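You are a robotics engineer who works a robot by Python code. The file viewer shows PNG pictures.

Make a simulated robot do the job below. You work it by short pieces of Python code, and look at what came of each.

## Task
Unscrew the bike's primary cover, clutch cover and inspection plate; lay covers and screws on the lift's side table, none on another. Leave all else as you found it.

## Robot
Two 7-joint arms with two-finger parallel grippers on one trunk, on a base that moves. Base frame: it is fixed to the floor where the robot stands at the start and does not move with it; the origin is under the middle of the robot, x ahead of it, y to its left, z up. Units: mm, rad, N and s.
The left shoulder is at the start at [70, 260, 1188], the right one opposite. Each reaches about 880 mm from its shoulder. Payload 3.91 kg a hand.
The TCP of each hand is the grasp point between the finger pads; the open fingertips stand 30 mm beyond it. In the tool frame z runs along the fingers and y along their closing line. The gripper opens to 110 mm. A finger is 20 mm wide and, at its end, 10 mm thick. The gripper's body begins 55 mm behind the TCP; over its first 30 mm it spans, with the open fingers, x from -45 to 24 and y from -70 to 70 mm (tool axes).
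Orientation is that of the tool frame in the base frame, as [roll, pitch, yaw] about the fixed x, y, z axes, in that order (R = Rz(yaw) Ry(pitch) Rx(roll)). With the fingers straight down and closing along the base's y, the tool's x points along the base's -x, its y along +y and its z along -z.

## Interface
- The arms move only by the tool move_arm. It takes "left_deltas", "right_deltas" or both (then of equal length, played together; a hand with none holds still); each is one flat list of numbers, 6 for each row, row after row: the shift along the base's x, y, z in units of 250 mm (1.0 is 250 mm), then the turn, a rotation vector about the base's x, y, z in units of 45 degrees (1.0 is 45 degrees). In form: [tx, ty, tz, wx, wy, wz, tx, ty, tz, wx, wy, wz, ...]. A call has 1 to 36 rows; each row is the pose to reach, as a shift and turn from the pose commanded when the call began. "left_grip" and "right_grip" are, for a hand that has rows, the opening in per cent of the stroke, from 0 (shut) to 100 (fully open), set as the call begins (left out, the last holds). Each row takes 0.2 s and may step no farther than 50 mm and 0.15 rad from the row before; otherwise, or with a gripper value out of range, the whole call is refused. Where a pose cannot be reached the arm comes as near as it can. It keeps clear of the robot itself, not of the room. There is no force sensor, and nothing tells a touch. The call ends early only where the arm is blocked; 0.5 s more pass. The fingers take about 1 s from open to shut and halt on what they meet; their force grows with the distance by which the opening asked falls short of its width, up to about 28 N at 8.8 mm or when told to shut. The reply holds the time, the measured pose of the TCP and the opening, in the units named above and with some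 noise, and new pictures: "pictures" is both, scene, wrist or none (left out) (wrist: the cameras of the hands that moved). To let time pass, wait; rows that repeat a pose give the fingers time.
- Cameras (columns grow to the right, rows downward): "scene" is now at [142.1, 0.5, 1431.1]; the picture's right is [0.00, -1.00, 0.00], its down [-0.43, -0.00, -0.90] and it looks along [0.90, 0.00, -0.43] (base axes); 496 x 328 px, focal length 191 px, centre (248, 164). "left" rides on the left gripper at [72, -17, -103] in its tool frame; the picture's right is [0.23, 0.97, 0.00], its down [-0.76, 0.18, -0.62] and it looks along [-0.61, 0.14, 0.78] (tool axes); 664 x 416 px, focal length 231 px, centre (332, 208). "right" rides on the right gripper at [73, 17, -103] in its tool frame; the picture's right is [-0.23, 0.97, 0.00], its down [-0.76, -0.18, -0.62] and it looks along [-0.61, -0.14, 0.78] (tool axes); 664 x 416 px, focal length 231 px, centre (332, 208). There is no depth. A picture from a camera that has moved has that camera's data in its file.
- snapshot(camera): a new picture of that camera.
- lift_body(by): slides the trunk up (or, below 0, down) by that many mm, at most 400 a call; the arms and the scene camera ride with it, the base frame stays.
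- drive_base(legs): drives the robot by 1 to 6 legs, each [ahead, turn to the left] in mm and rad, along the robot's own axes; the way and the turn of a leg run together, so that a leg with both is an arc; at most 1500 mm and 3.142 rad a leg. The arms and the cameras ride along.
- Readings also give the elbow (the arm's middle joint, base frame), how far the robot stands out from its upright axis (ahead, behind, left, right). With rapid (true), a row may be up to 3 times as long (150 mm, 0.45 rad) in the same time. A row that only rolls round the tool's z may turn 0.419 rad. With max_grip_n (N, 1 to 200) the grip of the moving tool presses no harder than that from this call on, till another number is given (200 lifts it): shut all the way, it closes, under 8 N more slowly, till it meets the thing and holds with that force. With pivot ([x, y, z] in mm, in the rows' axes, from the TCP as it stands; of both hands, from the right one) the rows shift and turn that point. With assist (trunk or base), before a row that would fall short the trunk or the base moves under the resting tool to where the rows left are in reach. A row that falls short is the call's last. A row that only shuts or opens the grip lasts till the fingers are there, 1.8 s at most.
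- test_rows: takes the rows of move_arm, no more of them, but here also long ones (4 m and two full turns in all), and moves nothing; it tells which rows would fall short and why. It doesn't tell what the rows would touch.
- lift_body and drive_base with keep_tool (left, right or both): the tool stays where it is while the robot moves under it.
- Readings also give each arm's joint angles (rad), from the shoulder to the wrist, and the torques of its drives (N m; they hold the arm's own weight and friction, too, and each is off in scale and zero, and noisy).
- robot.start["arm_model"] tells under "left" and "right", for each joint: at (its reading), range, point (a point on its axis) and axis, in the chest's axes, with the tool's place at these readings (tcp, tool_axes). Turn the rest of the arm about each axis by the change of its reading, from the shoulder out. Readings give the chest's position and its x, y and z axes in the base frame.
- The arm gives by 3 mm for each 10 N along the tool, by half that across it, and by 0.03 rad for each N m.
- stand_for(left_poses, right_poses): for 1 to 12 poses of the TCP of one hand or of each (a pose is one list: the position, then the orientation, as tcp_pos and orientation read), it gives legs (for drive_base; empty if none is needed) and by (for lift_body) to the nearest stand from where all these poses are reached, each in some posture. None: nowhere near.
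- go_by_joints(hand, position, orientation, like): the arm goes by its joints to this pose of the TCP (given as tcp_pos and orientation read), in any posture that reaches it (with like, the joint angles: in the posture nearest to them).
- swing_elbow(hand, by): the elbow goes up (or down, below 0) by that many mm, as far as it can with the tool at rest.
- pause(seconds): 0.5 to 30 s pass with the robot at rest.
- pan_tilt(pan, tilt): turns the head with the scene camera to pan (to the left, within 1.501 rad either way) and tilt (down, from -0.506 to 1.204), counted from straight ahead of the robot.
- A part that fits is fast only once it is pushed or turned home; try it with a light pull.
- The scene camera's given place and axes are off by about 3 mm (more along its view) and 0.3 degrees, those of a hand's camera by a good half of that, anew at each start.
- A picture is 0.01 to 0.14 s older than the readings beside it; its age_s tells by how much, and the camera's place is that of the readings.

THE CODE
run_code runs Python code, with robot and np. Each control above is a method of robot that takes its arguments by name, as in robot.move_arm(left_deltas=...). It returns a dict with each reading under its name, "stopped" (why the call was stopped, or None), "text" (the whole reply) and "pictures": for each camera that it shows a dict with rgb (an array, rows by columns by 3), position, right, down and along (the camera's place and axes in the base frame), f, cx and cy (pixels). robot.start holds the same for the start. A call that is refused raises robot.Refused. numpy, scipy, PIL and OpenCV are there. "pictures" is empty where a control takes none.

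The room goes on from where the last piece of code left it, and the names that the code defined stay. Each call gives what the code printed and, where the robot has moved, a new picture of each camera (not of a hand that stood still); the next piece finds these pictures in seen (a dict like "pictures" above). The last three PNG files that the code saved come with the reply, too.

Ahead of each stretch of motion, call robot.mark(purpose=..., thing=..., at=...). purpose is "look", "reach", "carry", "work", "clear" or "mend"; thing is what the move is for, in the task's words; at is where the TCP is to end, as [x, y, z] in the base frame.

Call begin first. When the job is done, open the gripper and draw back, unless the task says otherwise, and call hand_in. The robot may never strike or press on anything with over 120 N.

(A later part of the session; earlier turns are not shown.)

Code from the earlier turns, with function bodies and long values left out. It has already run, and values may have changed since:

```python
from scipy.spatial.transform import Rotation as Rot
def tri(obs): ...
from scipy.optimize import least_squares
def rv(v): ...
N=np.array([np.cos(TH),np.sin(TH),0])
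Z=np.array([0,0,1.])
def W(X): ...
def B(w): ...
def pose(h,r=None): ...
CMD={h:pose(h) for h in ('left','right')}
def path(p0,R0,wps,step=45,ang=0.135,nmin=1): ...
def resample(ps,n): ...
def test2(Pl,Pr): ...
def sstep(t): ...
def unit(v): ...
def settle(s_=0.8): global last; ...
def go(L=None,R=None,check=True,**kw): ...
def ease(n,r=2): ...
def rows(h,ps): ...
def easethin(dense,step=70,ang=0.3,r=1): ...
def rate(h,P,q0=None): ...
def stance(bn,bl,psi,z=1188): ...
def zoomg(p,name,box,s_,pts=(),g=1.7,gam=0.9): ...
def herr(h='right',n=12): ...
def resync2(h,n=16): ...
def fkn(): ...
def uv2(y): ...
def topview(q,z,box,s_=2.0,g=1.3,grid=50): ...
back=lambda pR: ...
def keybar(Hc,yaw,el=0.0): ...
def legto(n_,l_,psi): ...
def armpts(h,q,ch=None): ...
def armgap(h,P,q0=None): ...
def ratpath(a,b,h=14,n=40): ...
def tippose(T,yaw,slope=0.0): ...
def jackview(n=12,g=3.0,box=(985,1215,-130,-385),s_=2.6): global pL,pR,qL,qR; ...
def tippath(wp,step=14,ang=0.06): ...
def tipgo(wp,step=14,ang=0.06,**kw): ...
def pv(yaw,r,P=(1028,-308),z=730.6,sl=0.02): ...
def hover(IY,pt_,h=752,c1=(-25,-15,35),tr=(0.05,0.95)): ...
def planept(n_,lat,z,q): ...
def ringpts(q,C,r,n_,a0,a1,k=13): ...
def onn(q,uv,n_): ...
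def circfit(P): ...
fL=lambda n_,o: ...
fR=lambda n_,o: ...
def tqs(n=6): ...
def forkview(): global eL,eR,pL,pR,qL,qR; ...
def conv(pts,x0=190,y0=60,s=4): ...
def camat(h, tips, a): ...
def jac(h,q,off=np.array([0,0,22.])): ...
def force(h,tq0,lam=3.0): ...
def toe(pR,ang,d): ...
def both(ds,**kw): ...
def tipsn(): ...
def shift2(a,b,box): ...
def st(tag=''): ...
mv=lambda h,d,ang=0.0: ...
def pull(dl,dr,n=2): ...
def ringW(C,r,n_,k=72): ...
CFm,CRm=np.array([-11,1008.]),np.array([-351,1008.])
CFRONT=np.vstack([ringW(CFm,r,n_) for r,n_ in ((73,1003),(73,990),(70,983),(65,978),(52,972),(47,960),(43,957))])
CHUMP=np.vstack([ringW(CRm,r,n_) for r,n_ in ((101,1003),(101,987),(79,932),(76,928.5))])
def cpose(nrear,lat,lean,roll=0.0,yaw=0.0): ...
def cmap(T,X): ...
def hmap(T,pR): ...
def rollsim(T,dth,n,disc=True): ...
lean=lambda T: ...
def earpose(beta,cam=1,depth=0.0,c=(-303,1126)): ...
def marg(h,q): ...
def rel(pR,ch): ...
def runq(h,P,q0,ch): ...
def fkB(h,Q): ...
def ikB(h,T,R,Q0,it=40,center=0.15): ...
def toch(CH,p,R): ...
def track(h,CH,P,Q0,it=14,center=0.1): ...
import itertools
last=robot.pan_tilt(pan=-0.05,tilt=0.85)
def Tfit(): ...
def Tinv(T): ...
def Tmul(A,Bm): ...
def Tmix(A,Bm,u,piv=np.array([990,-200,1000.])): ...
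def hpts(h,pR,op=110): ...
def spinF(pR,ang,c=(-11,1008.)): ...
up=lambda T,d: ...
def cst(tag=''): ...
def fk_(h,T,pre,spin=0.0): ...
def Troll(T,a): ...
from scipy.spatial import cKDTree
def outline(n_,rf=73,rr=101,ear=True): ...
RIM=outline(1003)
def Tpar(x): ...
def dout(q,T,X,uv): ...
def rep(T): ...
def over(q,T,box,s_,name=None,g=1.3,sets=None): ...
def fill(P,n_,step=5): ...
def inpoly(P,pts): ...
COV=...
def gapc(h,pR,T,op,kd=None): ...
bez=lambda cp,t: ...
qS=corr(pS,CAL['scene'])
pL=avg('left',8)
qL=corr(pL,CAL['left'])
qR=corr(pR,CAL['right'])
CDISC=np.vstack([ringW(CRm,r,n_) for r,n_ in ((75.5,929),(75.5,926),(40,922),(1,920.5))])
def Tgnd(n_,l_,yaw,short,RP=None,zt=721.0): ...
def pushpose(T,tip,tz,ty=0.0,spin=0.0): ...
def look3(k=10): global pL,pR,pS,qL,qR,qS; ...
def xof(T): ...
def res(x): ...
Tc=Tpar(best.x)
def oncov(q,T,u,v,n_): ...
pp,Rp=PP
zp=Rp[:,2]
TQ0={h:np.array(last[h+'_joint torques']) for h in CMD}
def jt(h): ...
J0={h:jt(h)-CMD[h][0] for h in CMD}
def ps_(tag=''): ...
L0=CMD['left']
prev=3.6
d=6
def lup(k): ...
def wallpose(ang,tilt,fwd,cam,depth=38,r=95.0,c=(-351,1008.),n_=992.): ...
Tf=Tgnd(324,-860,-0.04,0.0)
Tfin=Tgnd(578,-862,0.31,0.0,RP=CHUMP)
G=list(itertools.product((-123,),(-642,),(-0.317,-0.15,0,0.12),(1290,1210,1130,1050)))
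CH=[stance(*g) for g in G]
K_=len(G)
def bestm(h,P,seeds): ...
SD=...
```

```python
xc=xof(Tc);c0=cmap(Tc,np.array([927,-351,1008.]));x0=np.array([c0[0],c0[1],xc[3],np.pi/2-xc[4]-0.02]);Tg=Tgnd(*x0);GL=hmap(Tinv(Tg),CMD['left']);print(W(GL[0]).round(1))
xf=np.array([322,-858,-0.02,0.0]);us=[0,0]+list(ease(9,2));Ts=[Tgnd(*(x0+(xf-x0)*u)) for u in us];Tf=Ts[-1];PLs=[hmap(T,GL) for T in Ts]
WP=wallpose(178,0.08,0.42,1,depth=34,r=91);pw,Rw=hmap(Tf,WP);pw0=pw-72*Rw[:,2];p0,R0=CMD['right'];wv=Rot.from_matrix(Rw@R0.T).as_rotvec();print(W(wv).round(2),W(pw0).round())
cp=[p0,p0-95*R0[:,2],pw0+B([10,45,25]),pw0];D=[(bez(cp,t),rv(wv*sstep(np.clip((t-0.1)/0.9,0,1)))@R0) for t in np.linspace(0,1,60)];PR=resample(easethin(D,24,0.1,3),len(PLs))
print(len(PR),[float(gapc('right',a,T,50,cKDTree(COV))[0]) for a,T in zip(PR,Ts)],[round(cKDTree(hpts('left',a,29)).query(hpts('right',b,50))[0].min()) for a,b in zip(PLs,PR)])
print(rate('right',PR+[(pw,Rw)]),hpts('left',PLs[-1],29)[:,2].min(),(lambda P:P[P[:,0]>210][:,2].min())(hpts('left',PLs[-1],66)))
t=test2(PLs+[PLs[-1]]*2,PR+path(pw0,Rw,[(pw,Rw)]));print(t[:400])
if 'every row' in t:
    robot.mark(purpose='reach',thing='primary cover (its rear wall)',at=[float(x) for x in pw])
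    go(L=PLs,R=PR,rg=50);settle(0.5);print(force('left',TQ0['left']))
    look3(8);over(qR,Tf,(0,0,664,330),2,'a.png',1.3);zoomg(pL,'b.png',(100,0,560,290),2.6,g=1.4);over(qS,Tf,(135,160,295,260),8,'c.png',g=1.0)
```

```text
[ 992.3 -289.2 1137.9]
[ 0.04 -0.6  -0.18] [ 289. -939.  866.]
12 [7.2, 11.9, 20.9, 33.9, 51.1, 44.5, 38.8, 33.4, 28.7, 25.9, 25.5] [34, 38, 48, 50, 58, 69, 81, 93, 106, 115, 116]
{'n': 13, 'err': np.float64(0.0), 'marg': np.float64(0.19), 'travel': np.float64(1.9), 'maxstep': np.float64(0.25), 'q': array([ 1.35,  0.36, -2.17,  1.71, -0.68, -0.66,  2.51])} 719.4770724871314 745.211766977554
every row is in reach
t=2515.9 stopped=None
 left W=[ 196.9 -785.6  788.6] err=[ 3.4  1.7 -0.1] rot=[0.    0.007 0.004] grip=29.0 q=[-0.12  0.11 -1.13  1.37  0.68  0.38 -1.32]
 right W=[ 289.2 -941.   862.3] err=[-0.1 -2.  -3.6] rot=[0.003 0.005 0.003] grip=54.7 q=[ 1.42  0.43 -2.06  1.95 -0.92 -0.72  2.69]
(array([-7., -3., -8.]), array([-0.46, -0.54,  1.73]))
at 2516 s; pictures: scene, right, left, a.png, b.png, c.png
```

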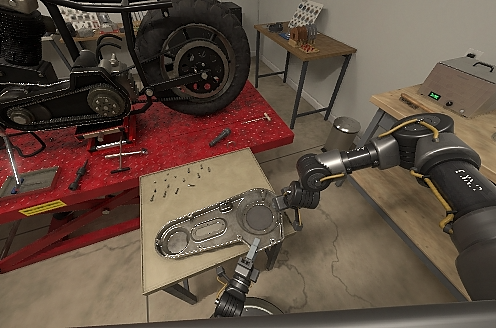

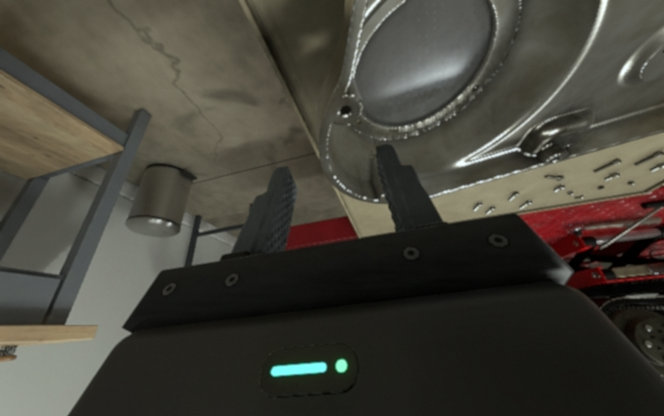

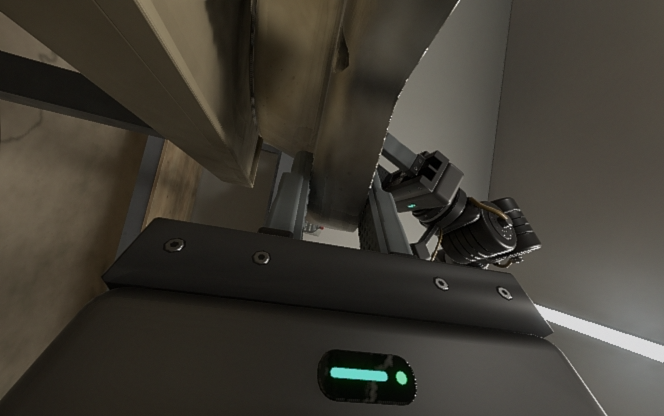

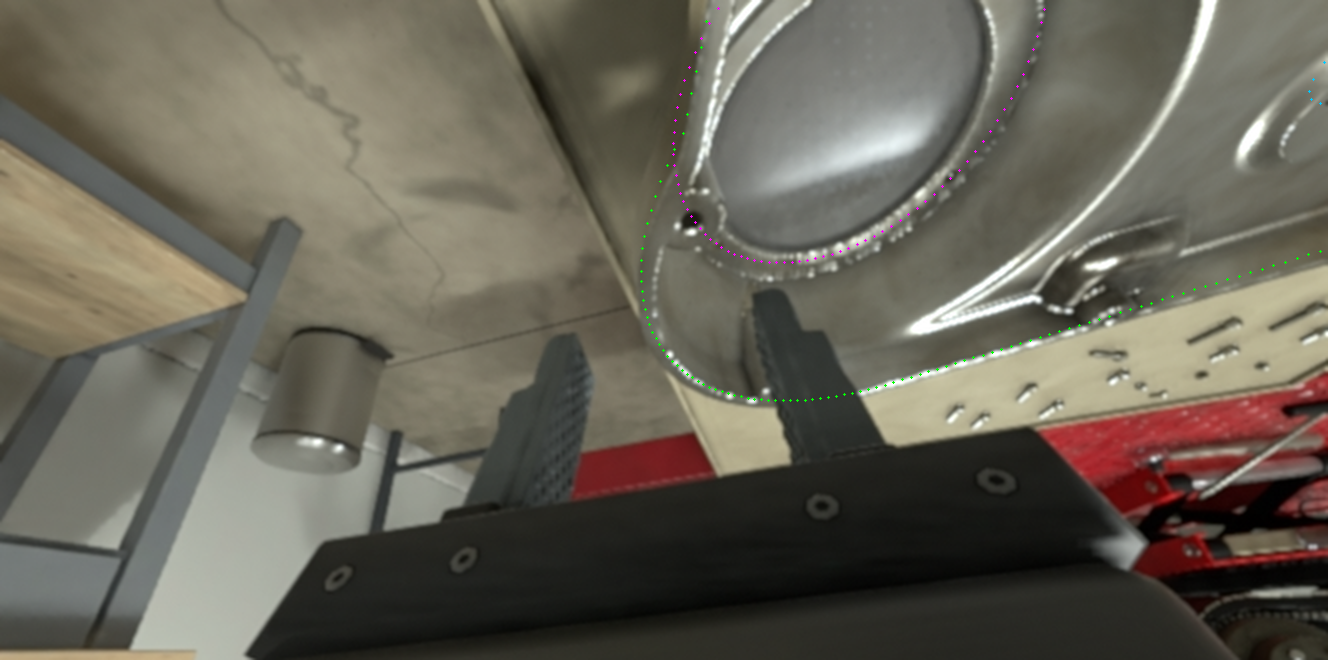

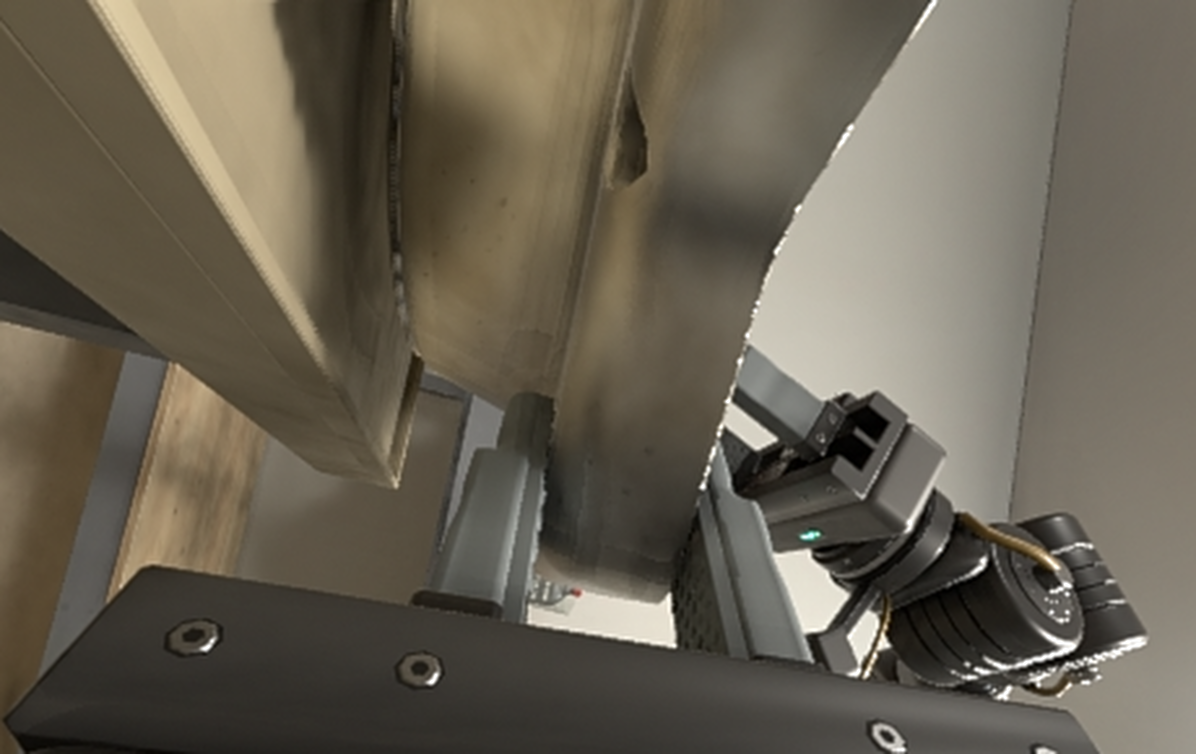

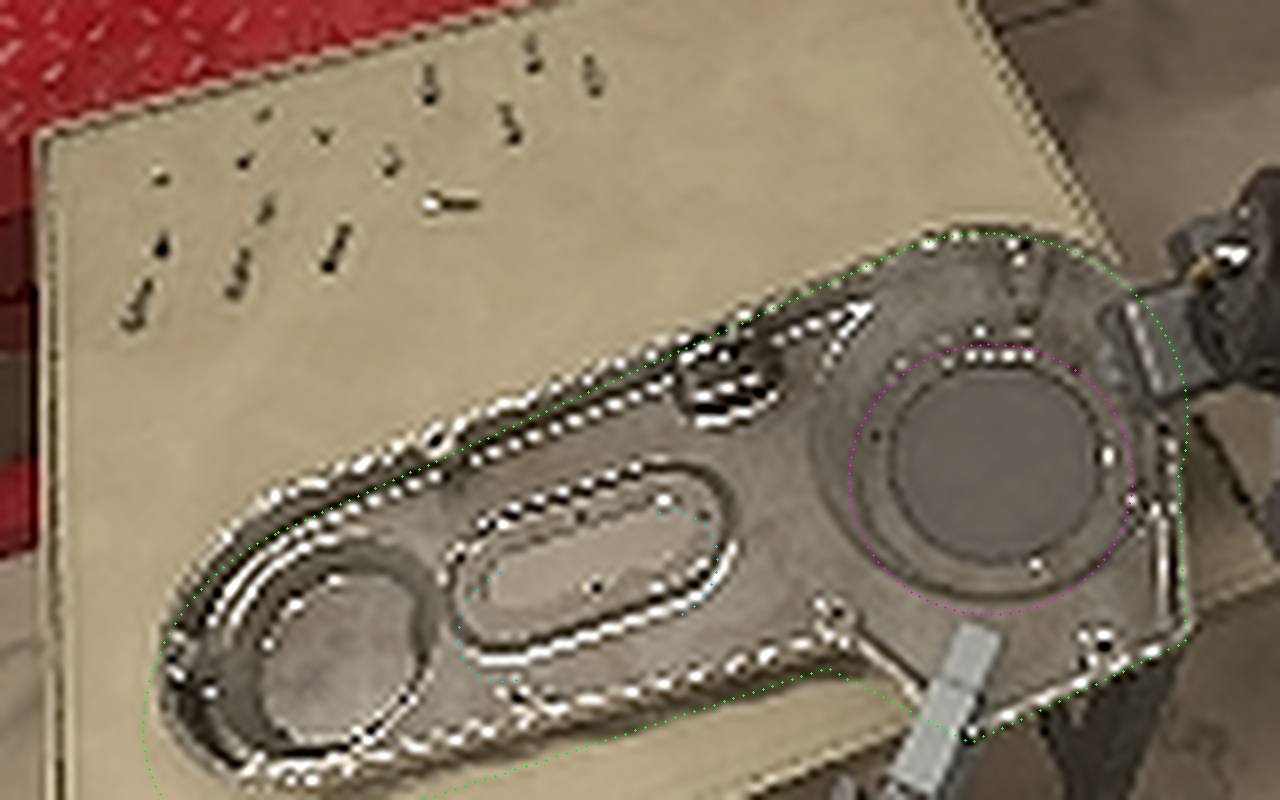

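```python
uvS=np.array([(160,690),(175,610),(240,520),(350,455),(560,390),(760,315),(940,232),(1040,232),(1110,275),(1075,690),(700,680),(500,742),(330,790),(200,760)])/8+[135,160]
uvR=np.array([(643,250),(640,300),(660,355),(710,392),(770,405),(900,385),(1020,350),(1200,290),(1310,258)])/2
def res(x):
    T=Tpar(x);g=cmap(T,np.array([990.9,-288.6,1139.5]))-W(pose('left')[0])
    return np.r_[dout(qS,T,RIM,uvS),dout(qR,T,RIM,uvR)*0.5,(cmap(T,CDISC)[:,2].min()-721.5)*0.5,(cmap(T,CFRONT)[:,2].min()-721.5)*0.5,g*[0.15,0.15,0.5]]
best=least_squares(res,xof(Tf)+[0,0,0,-0.06,0,0],x_scale=[1,1,1,.003,.005,.003],loss='soft_l1');print(best.x.round(3),best.fun.round(1));Tc=Tpar(best.x);rep(Tc)
for nm,(u,v) in dict(boss=(690,220),wall_o=(641,285),wall_i=(656,285),wall_o2=(685,110),wall_i2=(712,110),boss2=(765,395)).items():
    X=oncov(qR,Tc,u/2,v/2,1003);d=X[1:]-CRm;print(nm,X.round(),np.linalg.norm(d).round(),np.degrees(np.arctan2(d[1],d[0])).round()%360)
print('plate holes',[oncov(qS,Tc,135+u/8,160+v/8,981)[1:].round().tolist() for u,v in ((580,517),(597,588),(705,516))],'open',[oncov(qS,Tc,135+u/8,160+v/8,932)[1:].round().tolist() for u,v in ((890,465),(1103,455),(997,362),(997,563))])
over(qR,Tc,(260,0,520,230),5,'a.png',1.4);over(qS,Tc,(135,160,295,270),8,'c.png',g=1.0)
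```

```text
[ 322.98  -851.867  806.939   -0.077    1.569   -0.112] [ 1.2  0.8  0.2  1.8  0.5  1.   0.6  0.6  0.8  0.3  0.7  0.3  0.6  2.4  0.6  0.2  0.1  0.2  0.4  0.8  0.8  1.   1.   0.2 -1.6 -0.   0.7 -0.2]
lean 83.6 {'ear': [209.0, -797.0, 789.0], 'disc': [322.0, -861.0, 727.0], 'plate': [335.0, -646.0, 757.0], 'dome': [348.0, -520.0, 723.0]} lows [ 325.2 -821.3  722. ] [ 351.7 -477.5  718.4]
boss [1003. -429. 1050.] 89.0 152.0
wall_o [1003. -448. 1031.] 100.0 167.0
wall_i [1003. -444. 1029.] 95.0 167.0
wall_o2 [1003. -426. 1080.] 104.0 136.0
wall_i2 [1003. -420. 1078.] 98.0 134.0
boss2 [1003. -407.  933.] 93.0 233.0
plate holes [[-142.0, 986.0], [-145.0, 1025.0], [-203.0, 1007.0]] open [[-299.0, 990.0], [-408.0, 1023.0], [-373.0, 952.0], [-336.0, 1059.0]]
at 2516 s; pictures: a.png, c.png
```

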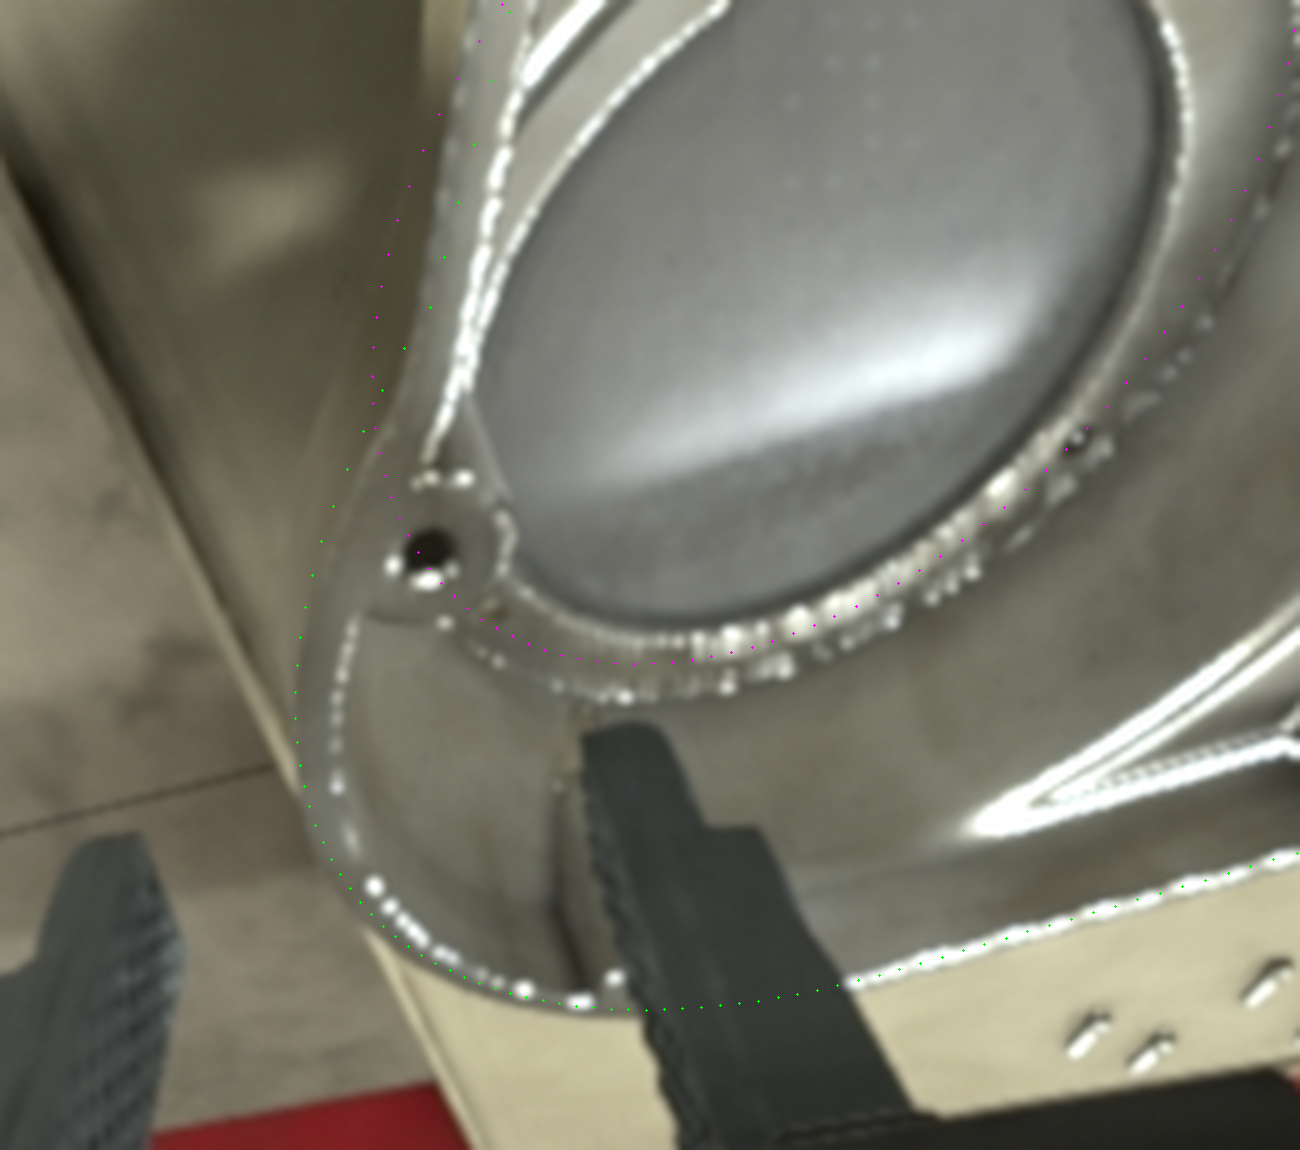

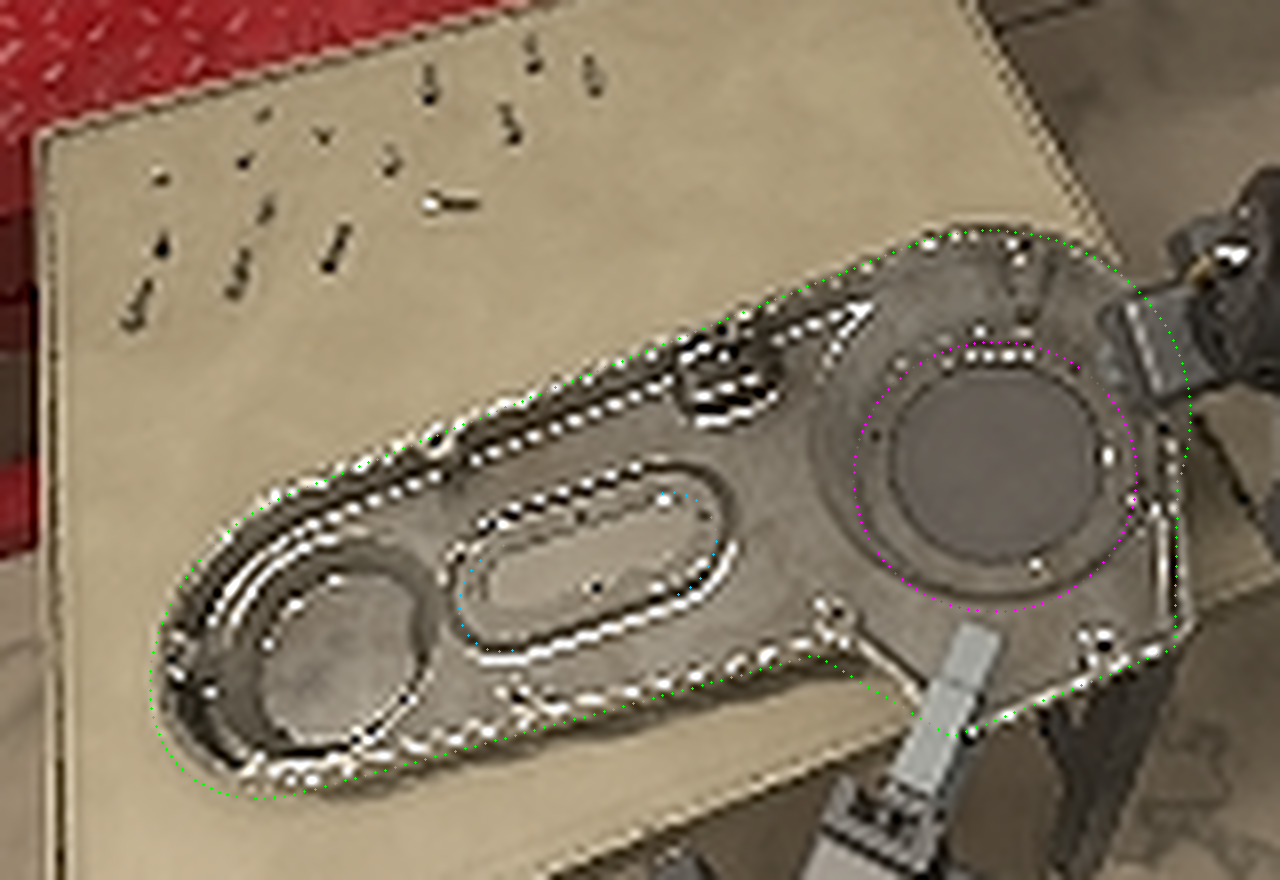

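```python
resync2('left');p0,R0=CMD['left'];PQ=pushpose(Tc,[977,-141,1006],0.10,0.0,np.pi);pq,Rq=PQ;ph=pq-48*Rq[:,2];wv=Rot.from_matrix(Rq@R0.T).as_rotvec();print(W(wv).round(2),W(ph).round(),W(Rq.T).round(2))
p1=p0-52*R0[:,2]+B([0,0,6]);cp=[p1,p1-35*R0[:,2]+B([0,0,45]),ph+B([-110,-10,75]),ph+B([-10,0,55]),ph]
D=[(bez(cp,t),rv(wv*sstep(np.clip(t/0.92,0,1)))@R0) for t in np.linspace(0,1,90)];PL=easethin(D,36,0.14,2)
KA=cKDTree(COV);tabgap=lambda P:np.min(np.linalg.norm(np.maximum(np.c_[208-P[:,0],P[:,2]-728],0),axis=1))
print(len(PL),[float(gapc('left',a,Tc,50,KA)[0]) for a in PL],[round(tabgap(hpts('left',a,50))) for a in [(p1,R0)]+PL[:6]])
P0=[(p0,R0),(p0-14*R0[:,2]+B([0,0,2]),R0),(p0-36*R0[:,2]+B([0,0,4]),R0),(p1,R0)]
t=robot.test_rows(left_deltas=rows('left',P0+PL+[PQ]))['text'];print(t[:500],rate('left',P0+PL+[PQ]))
if 'every row' in t:
    robot.mark(purpose='clear',thing='primary cover (its ear)',at=[float(x) for x in p1])
    go(L=[(p0,R0)]+P0,lg=52,quiet=True)
    robot.mark(purpose='reach',thing='inspection plate (from inside the primary cover)',at=[float(x) for x in pq])
    go(L=PL,lg=0);settle(0.5);print(last['left_elbow'])
    look3(8);over(qR,Tc,(260,0,520,230),3,'a.png',1.4);over(qL,Tc,(100,0,560,290),2.8,'b.png',1.2);over(qS,Tc,(135,160,295,270),8,'c.png',g=1.0)
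```

```text
[ 1.52  0.38 -0.64] [ 334. -638.  835.] [[ 0.99 -0.07  0.1 ]
 [-0.08 -0.99  0.11]
 [ 0.09 -0.12 -0.99]]
16 [15.0, 23.9, 33.0, 41.3, 42.9, 41.1, 41.0, 42.9, 45.6, 47.8, 50.9, 55.8, 62.0, 69.3, 56.3, 45.8] [37, 46, 59, 69, 77, 83, 88]
every row is in reach {'n': 21, 'err': np.float64(0.0), 'marg': np.float64(0.12), 'travel': np.float64(5.6), 'maxstep': np.float64(0.69), 'q': array([ 1.08,  0.43, -1.71,  1.72, -1.14, -0.58, -0.15])}
t=2522.7 stopped=None
 left W=[ 330.6 -639.1  831.4] err=[-3.2 -1.5 -3.3] rot=[ 0.001 -0.001 -0.007] grip=0.0 q=[ 1.22  0.44 -1.8   1.88 -1.18 -0.52  0.03]
 right W=[ 289.2 -939.3  862.8] err=[-0.2 -0.4 -3.1] rot=[0.005 0.001 0.001] grip=54.7 q=[ 1.42  0.43 -2.06  1.95 -0.92 -0.72  2.69]
[439.6, -315.6, 1158.3]
at 2523 s; pictures: scene, left, a.png, b.png, c.png
```

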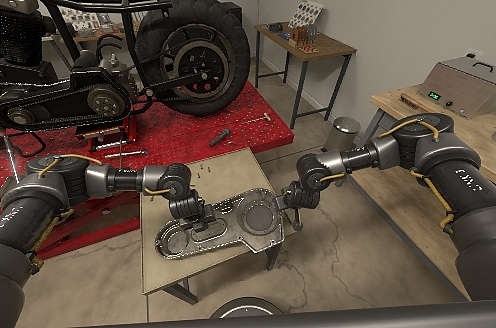

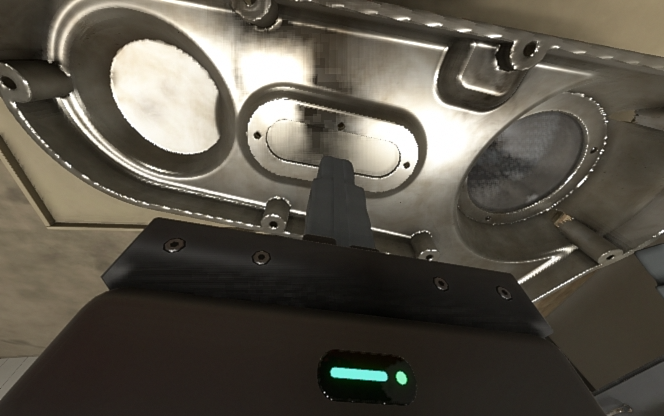

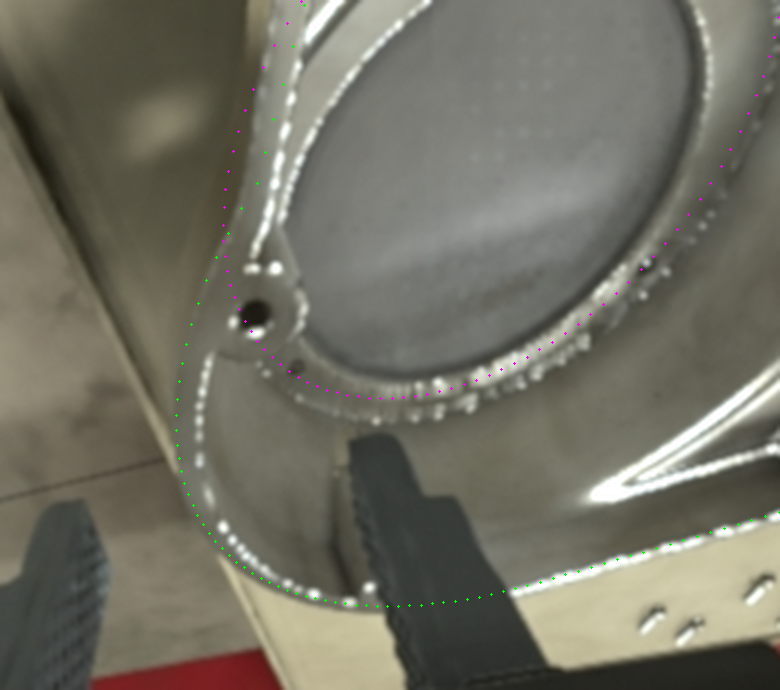

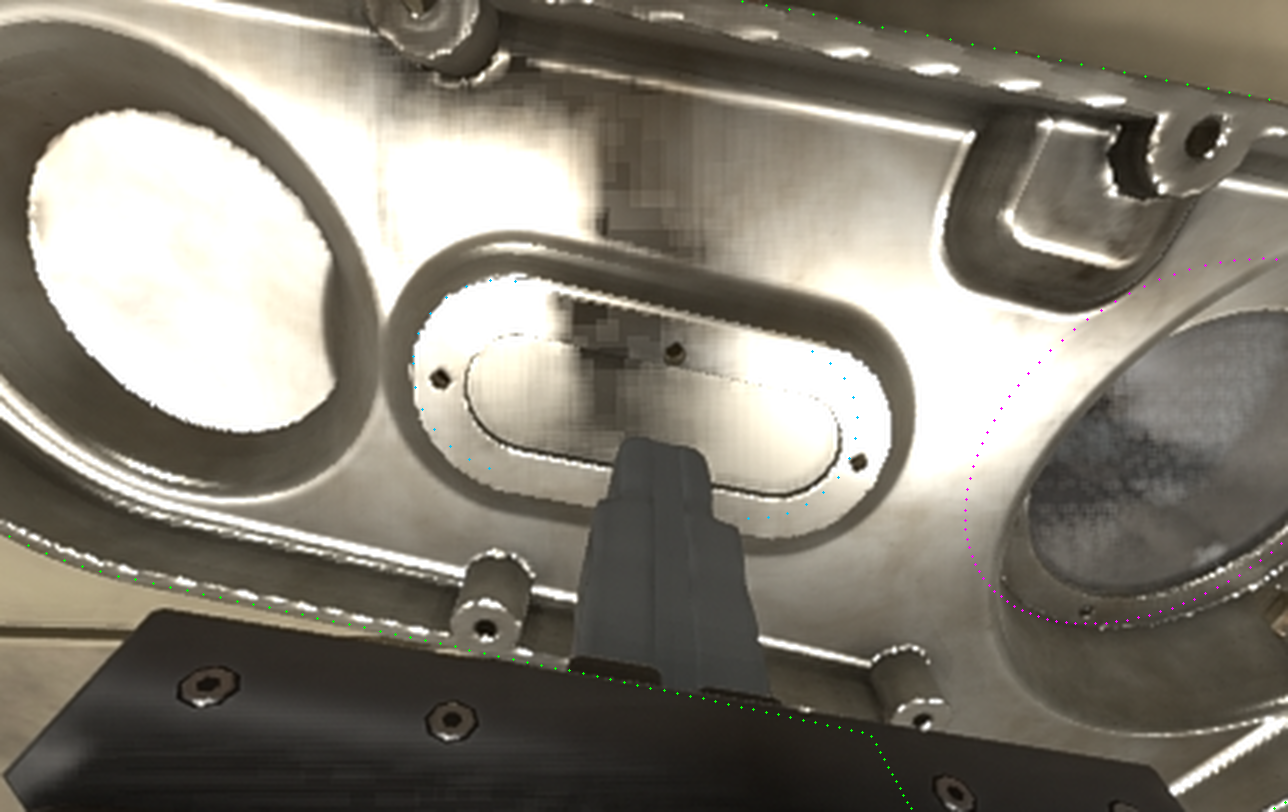

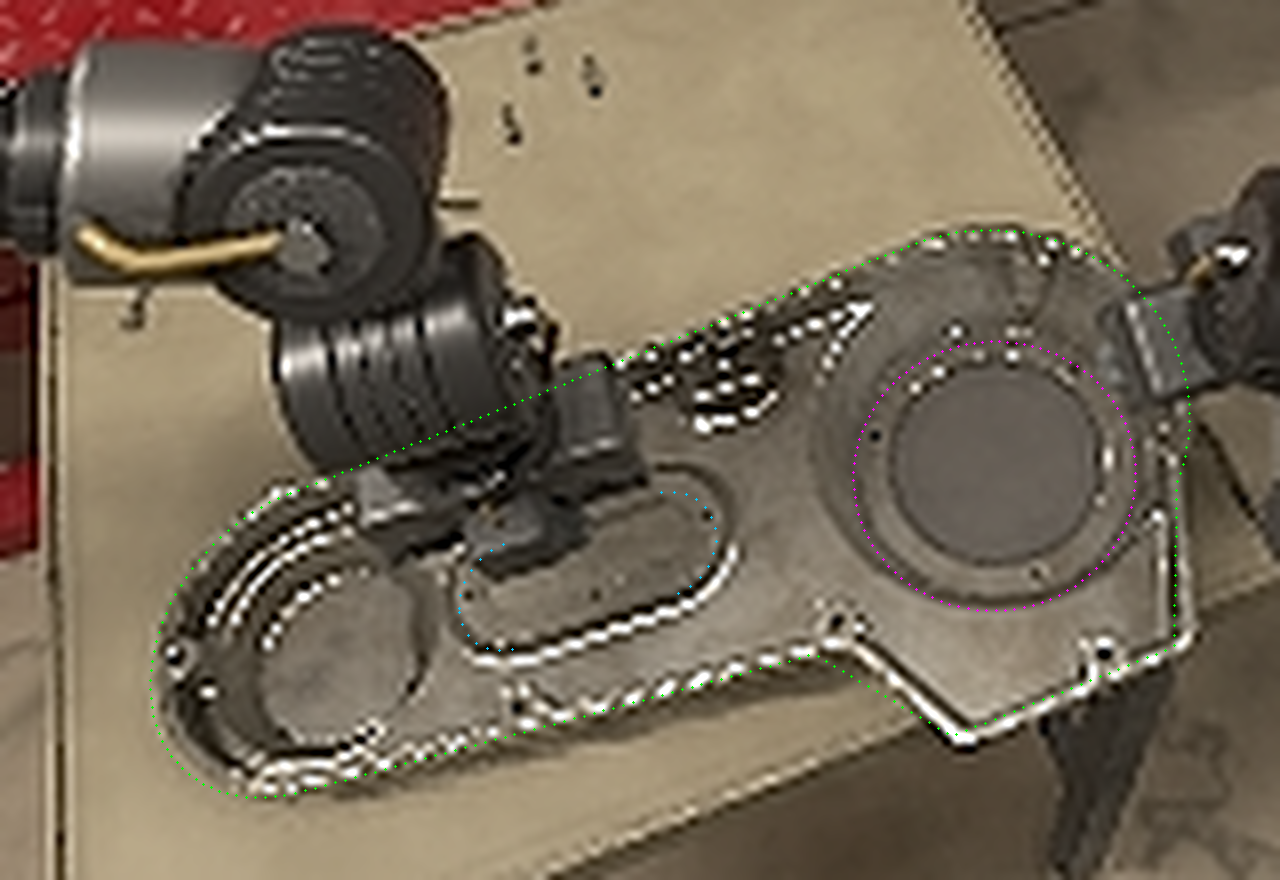

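```python
zl=lambda u,v:(100+u/2.8,v/2.8);zs=lambda u,v:(135+u/8,160+v/8)
H=[]
for a,b in (((440,378),(467,596)),((858,462),(707,515))):
    X,r=tri([(qL,*zl(*a)),(qS,*zs(*b))]);H.append(X);print(W(X).round(1),cmap(Tinv(Tc),W(X)).round(1),r)
print('spacing',np.linalg.norm(H[0]-H[1]))
for n_ in (978,982,986):
    P=[oncov(qL,Tc,*zl(*a),n_) for a in ((440,378),(858,462),(674,353),(465,385),(842,440),(660,364),(612,468),(715,487))];print(n_,np.linalg.norm(P[0]-P[1]).round(1),[p[1:].round().tolist() for p in P])
for k in list(globals()):
    if k in('I1','I2','I3','I4','HEADS','SCR','SC','IS'): print(k,globals()[k] if not isinstance(globals()[k],np.ndarray) else W(globals()[k]).round(1))
print(herr('left')[0])
```

```text
[ 340.5 -589.9  762.1] [ 987.8  -85.1 1010.6] [array([-1.5, -0.1]), array([ 0.3, -0.1])]
[ 332.1 -708.4  774.4] [ 986.7 -204.5 1009.9] [array([ 0.3, -0.1]), array([-0.,  0.])]
spacing 119.42824333510791
978 124.3 [[-84.0, 1014.0], [-208.0, 1013.0], [-146.0, 993.0], [-91.0, 1014.0], [-201.0, 1007.0], [-143.0, 997.0], [-136.0, 1030.0], [-168.0, 1030.0]]
982 121.6 [[-85.0, 1012.0], [-206.0, 1012.0], [-146.0, 993.0], [-92.0, 1013.0], [-199.0, 1006.0], [-143.0, 996.0], [-135.0, 1028.0], [-167.0, 1028.0]]
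986 118.9 [[-86.0, 1011.0], [-205.0, 1010.0], [-145.0, 992.0], [-92.0, 1012.0], [-198.0, 1005.0], [-142.0, 995.0], [-135.0, 1027.0], [-166.0, 1026.0]]
SC <function SC at 0x7f55383a2980>
SCR {'C1': (921.3, -292.5, 976.1), 'C2': (921.6, -408.9, 975.6), 'C3': (920.3, -349.6, 1075.9), 'P1': (985.1, -231.6, 926.5), 'P2': (984.6, -79.7, 937), 'P3': (985.1, 52.6, 1004.2), 'P4': (984.4, -101.7, 1078.2), 'P5': (983, -247.3, 1088), 'P6': (980, -355, 1142), 'P7': (np.float64(985.5), np.float64(-425.36017501809437), np.float64(1055.8341582752173)), 'P8': (984, -400.4, 936.5)}
I1 [1153. -342.  731.]
[-0.546 -2.485 -1.033]
at 2523 s; pictures: none, as the robot has not moved
```

```python
eL=herr('left')[0];PQ=pushpose(Tc,[983,-145,1011],0.10,0.0,np.pi);pq,Rq=PQ;pq=pq-B(eL);zq=Rq[:,2];p0,R0=CMD['left'];pt=pq-7*zq
robot.mark(purpose='reach',thing='inspection plate (from inside the primary cover)',at=[float(x) for x in pq])
go(L=[(p0+(pt-p0)*u,Rq) for u in (0.25,0.65,0.92,1)],quiet=True)
TQ0['left']=np.array(last['left_joint torques']);J0['left']=jt('left')-CMD['left'][0]
robot.mark(purpose='work',thing='inspection plate: push it out of the primary cover',at=[float(x) for x in pq+8*zq])
def pl_(tag=''):
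    dl=(jt('left')-CMD['left'][0]-J0['left']);dp=(jt('left')-J0['left']-pq)@zq
    print(tag,last['stopped'],'L dev',W(dl).round(1),'depth %.1f'%dp,'F',force('left',TQ0['left'])[0]);return -dl@zq,dp
prev=-9;dn=unit(zq-Z)
for d in (0,4,7,10,13,16,19,22):
    go(L=[(pq+d*dn,Rq)],quiet=True);a,b=pl_('d %g'%d)
    if b>5.5 or a>21: break
look3(8);over(qL,Tc,(180,40,480,240),4,'b.png',1.1);over(qS,Tc,(135,160,295,270),8,'c.png',g=1.0)
```

```text
d 0 None L dev [ 0.7 -1.6 -0.2] depth 0.4 F [ 1.  0. -2.]
d 4 None L dev [-0.6  0.6 -1.1] depth 4.9 F [ 1. -1. -2.]
d 7 None L dev [ 0.9  0.4 -1.3] depth 8.3 F [-0. -0. -0.]
at 2526 s; pictures: scene, left, b.png, c.png
```

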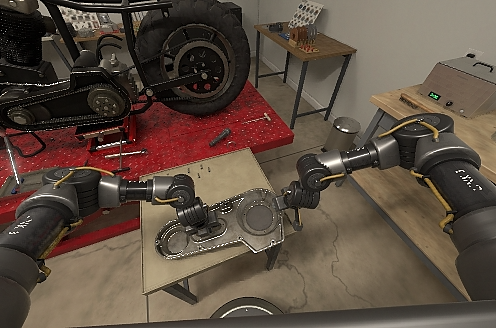

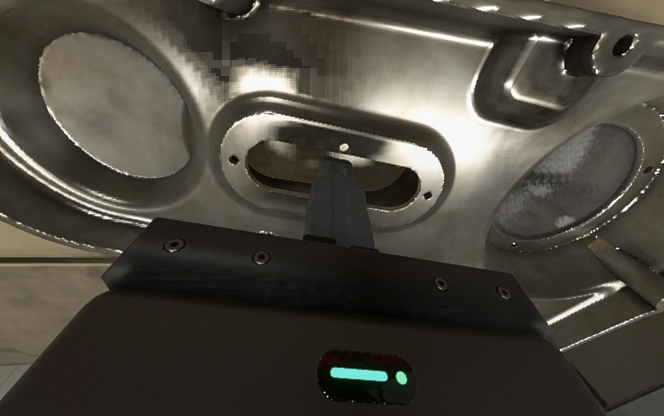

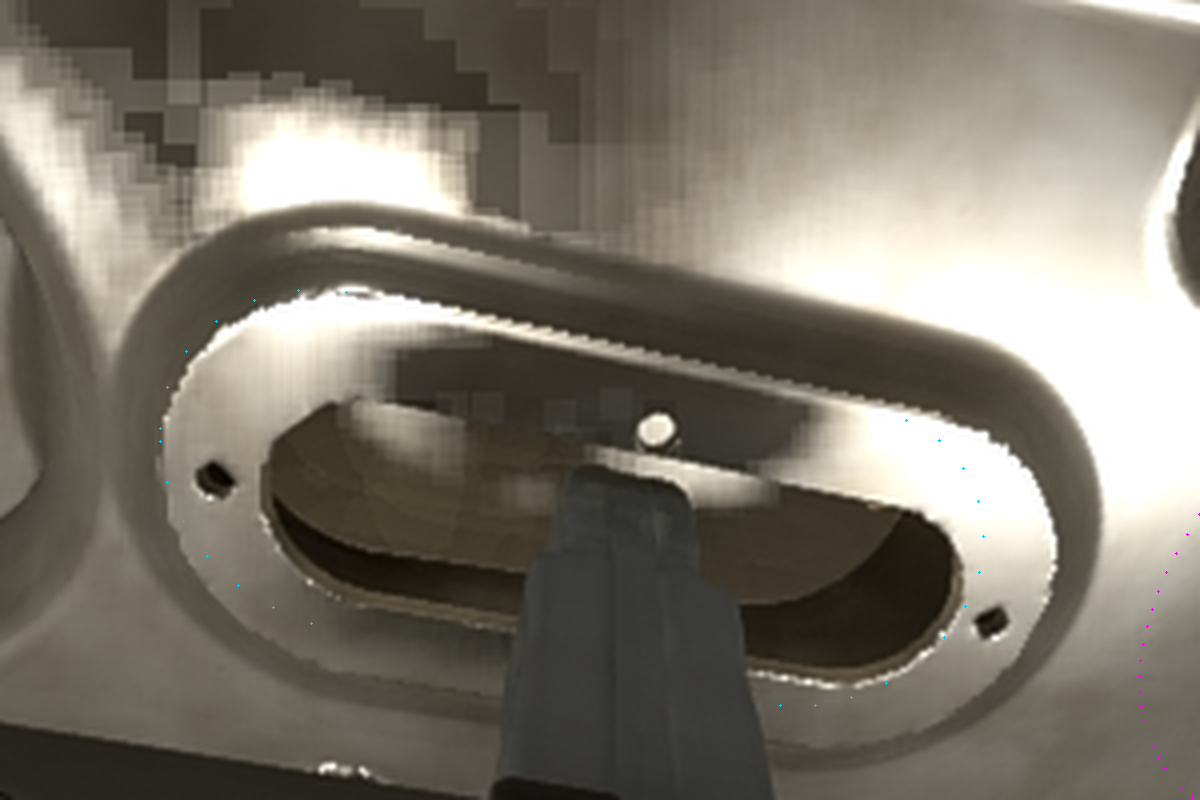

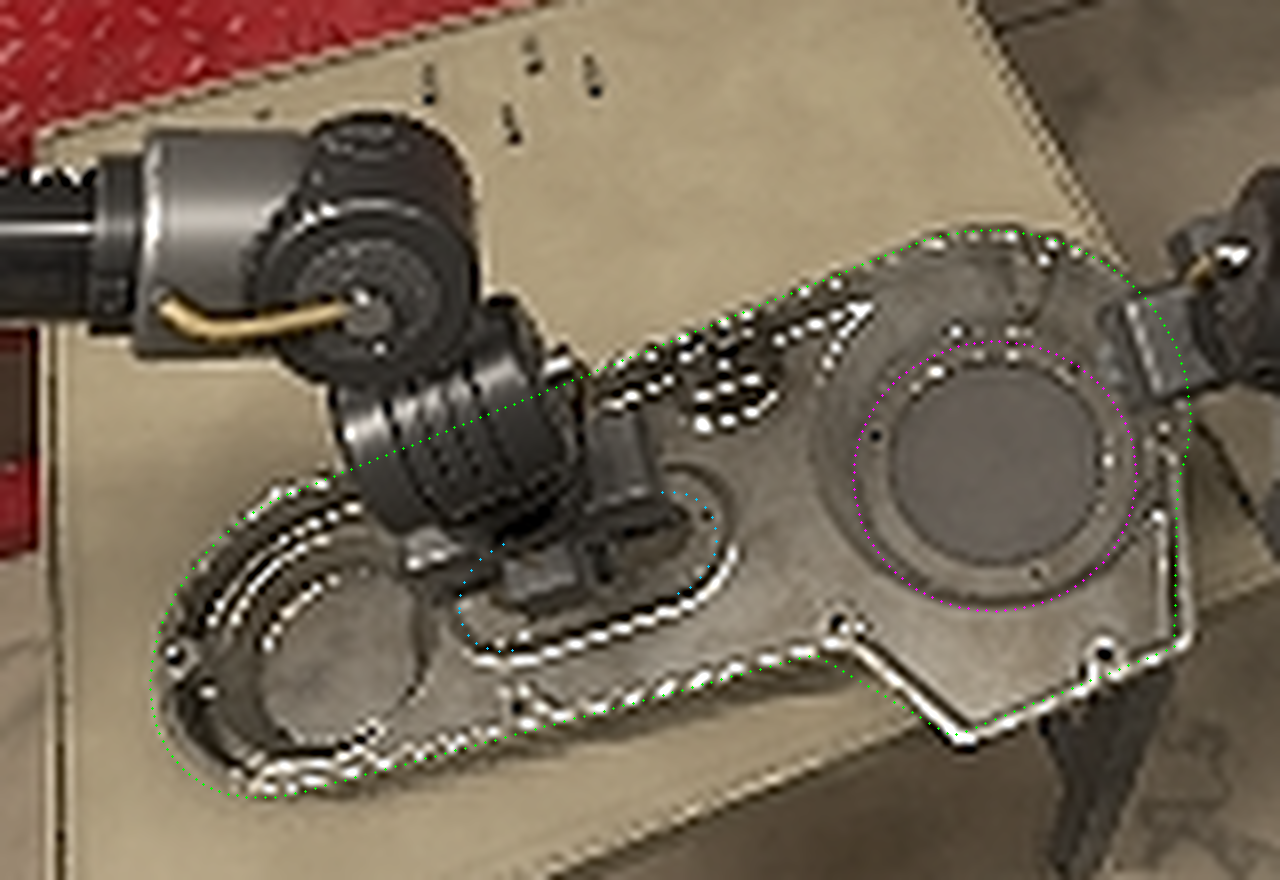

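```python
eR=herr('right')[0];print(eR)
WP=wallpose(179,0.24,0.42,1,depth=38,r=96.5);pw,Rw=hmap(Tc,WP);pw=pw-B(eR)*0.7;p0,R0=CMD['right'];wv=Rot.from_matrix(Rw@R0.T).as_rotvec()
PD=pushpose(Tc,[929,-318,1010],0.08,0.06,np.pi);pd,Rd=PD;pd=pd-B(eL);zd=Rd[:,2];pl0_,Rl0=CMD['left'];wl=Rot.from_matrix(Rd@Rl0.T).as_rotvec();pt=pd-26*zd
cp=[pl0_,pl0_-62*Rl0[:,2],pt-75*zd+B([0,45,0]),pt];DL=[(bez(cp,t),rv(wl*t)@Rl0) for t in np.linspace(0,1,60)];PL=easethin(DL,27,0.1,3)
cp=[p0,pw-55*Rw[:,2],pw];DR=[(bez(cp,t),rv(wv*min(1,t*1.6))@R0) for t in ease(len(PL),3)]
print([float(gapc('left',a,Tc,0,KA)[0]) for a in PL],[float(gapc('right',a,Tc,44,KA)[0]) for a in DR])
print([round(cKDTree(hpts('left',a,0)).query(hpts('right',b,44))[0].min()) for a,b in zip(PL+[(pd+20*zd,Rd)],DR+[DR[-1]])],rate('left',PL+[(pd,Rd)]),rate('right',DR))
t=test2(PL+[(pd,Rd),(pd+25*zd,Rd)],DR+[DR[-1]]*2);print(t[:400])
if 'every row' in t:
    robot.mark(purpose='reach',thing='primary cover (rear wall) and clutch cover',at=[float(x) for x in pw])
    go(L=PL,R=DR,rg=40);look3(4);over(qR,Tc,(200,40,480,260),4,'a.png',1.4);over(qL,Tc,(100,0,600,290),2.5,'b.png',1.2)
```

```text
[-0.039  1.625 -2.046]
[5.1, 17.8, 31.7, 40.2, 40.1, 27.8, 16.2, 23.4, 31.4, 35.1, 36.5] [21.4, 20.4, 18.9, 17.6, 17.0, 15.8, 16.1, 17.1, 17.6, 17.6, 17.7]
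[191, 189, 178, 156, 132, 108, 84, 61, 44, 34, 30, 30] {'n': 12, 'err': np.float64(0.0), 'marg': np.float64(0.26), 'travel': np.float64(1.1), 'maxstep': np.float64(0.11), 'q': array([ 1.11, -0.02, -1.82,  1.2 , -0.99, -0.4 , -0.18])} {'n': 11, 'err': np.float64(0.0), 'marg': np.float64(0.31), 'travel': np.float64(0.6), 'maxstep': np.float64(0.06), 'q': array([ 1.28,  0.49, -2.06,  1.71, -0.57, -0.59,  2.37])}
every row is in reach
TEXT: ['stopped in row 11 (left hand): the arm was blocked; the commanded pose is now the measured one']
STOPPED stopped in row 11 (left hand): the arm was blocked; the commanded pose is now the measured one
t=2528.7 stopped=stopped in row 11 (left hand): the arm was blocked; the commanded pose is now the measured one
 left W=[ 318.7 -799.9  811.2] err=[-1.  15.  25.4] rot=[ 0.048  0.005 -0.006] grip=1.0 q=[ 1.18  0.02 -1.75  1.38 -1.17 -0.42 -0.03]
 right W=[ 315.2 -953.6  801.9] err=[-2.  -4.5  0.9] rot=[-0.011  0.001 -0.   ] grip=44.9 q=[ 1.27  0.5  -2.05  1.73 -0.59 -0.6   2.37]
Traceback (most recent call last):
  File "code868", line 11, in <module>
    go(L=PL,R=DR,rg=40);look3(4);over(qR,Tc,(200,40,480,260),4,'a.png',1.4);over(qL,Tc,(100,0,600,290),2.5,'b.png',1.2)
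    ~~^^^^^^^^^^^^^^^^^
  File "code134", line 12, in go
    return _go(L=L,R=R,**kw)
  File "code521", line 3, in _go
    r=_go0(L=L,R=R,**kw)
  File "code91", line 21, in go
    print('STOPPED',r['stopped']);show(r);raise RuntimeError('stopped')
                                          ^^^^^^^^^^^^^^^^^^^^^^^^^^^^^
RuntimeError: stopped
at 2529 s; pictures: scene, right, left
```

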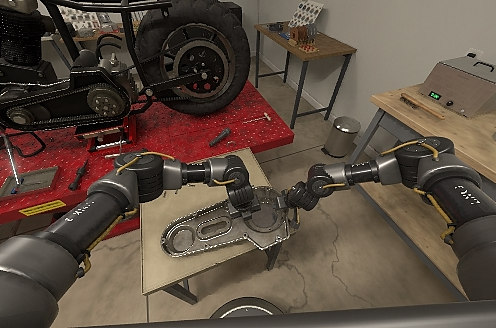

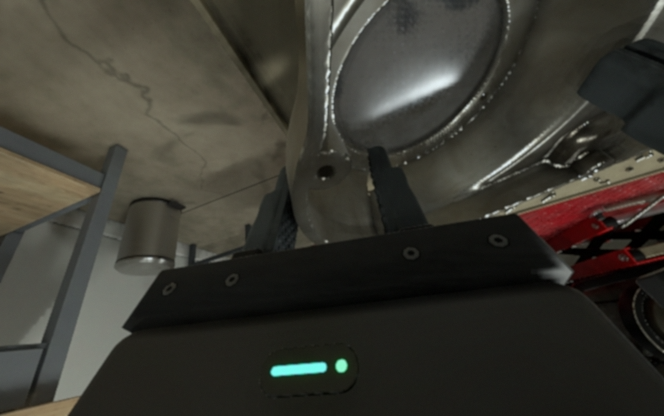

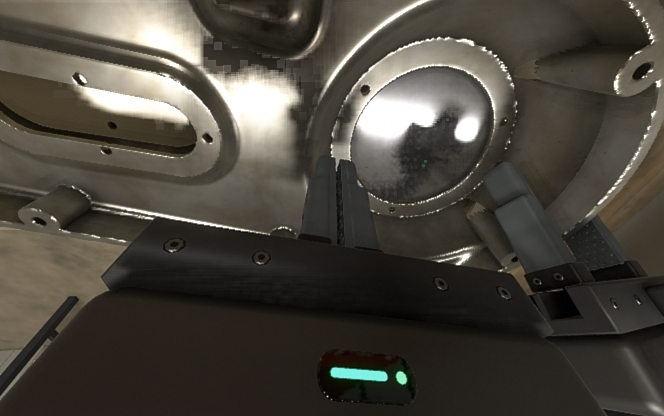

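```python
settle(0.5);resync2('left');resync2('right');look3(12)
print(W(CMD['left'][0]).round(1),W(CMD['right'][0]).round(1),last['left_joint torques'],last['right_joint torques'])
over(qR,Tc,(200,0,560,260),3.5,'a.png',1.5);over(qL,Tc,(0,0,664,290),2,'b.png',1.2);over(qS,Tc,(145,160,305,270),8,'c.png',g=1.0)
```

```text
[ 321.  -801.7  812.4] [ 314.6 -952.7  805.7] [17.06, -3.91, 7.0, 0.31, 1.65, -0.41, 0.03] [14.93, -3.47, 6.06, 3.97, 2.73, 0.71, 0.22]
at 2529 s; pictures: scene, a.png, b.png, c.png
```

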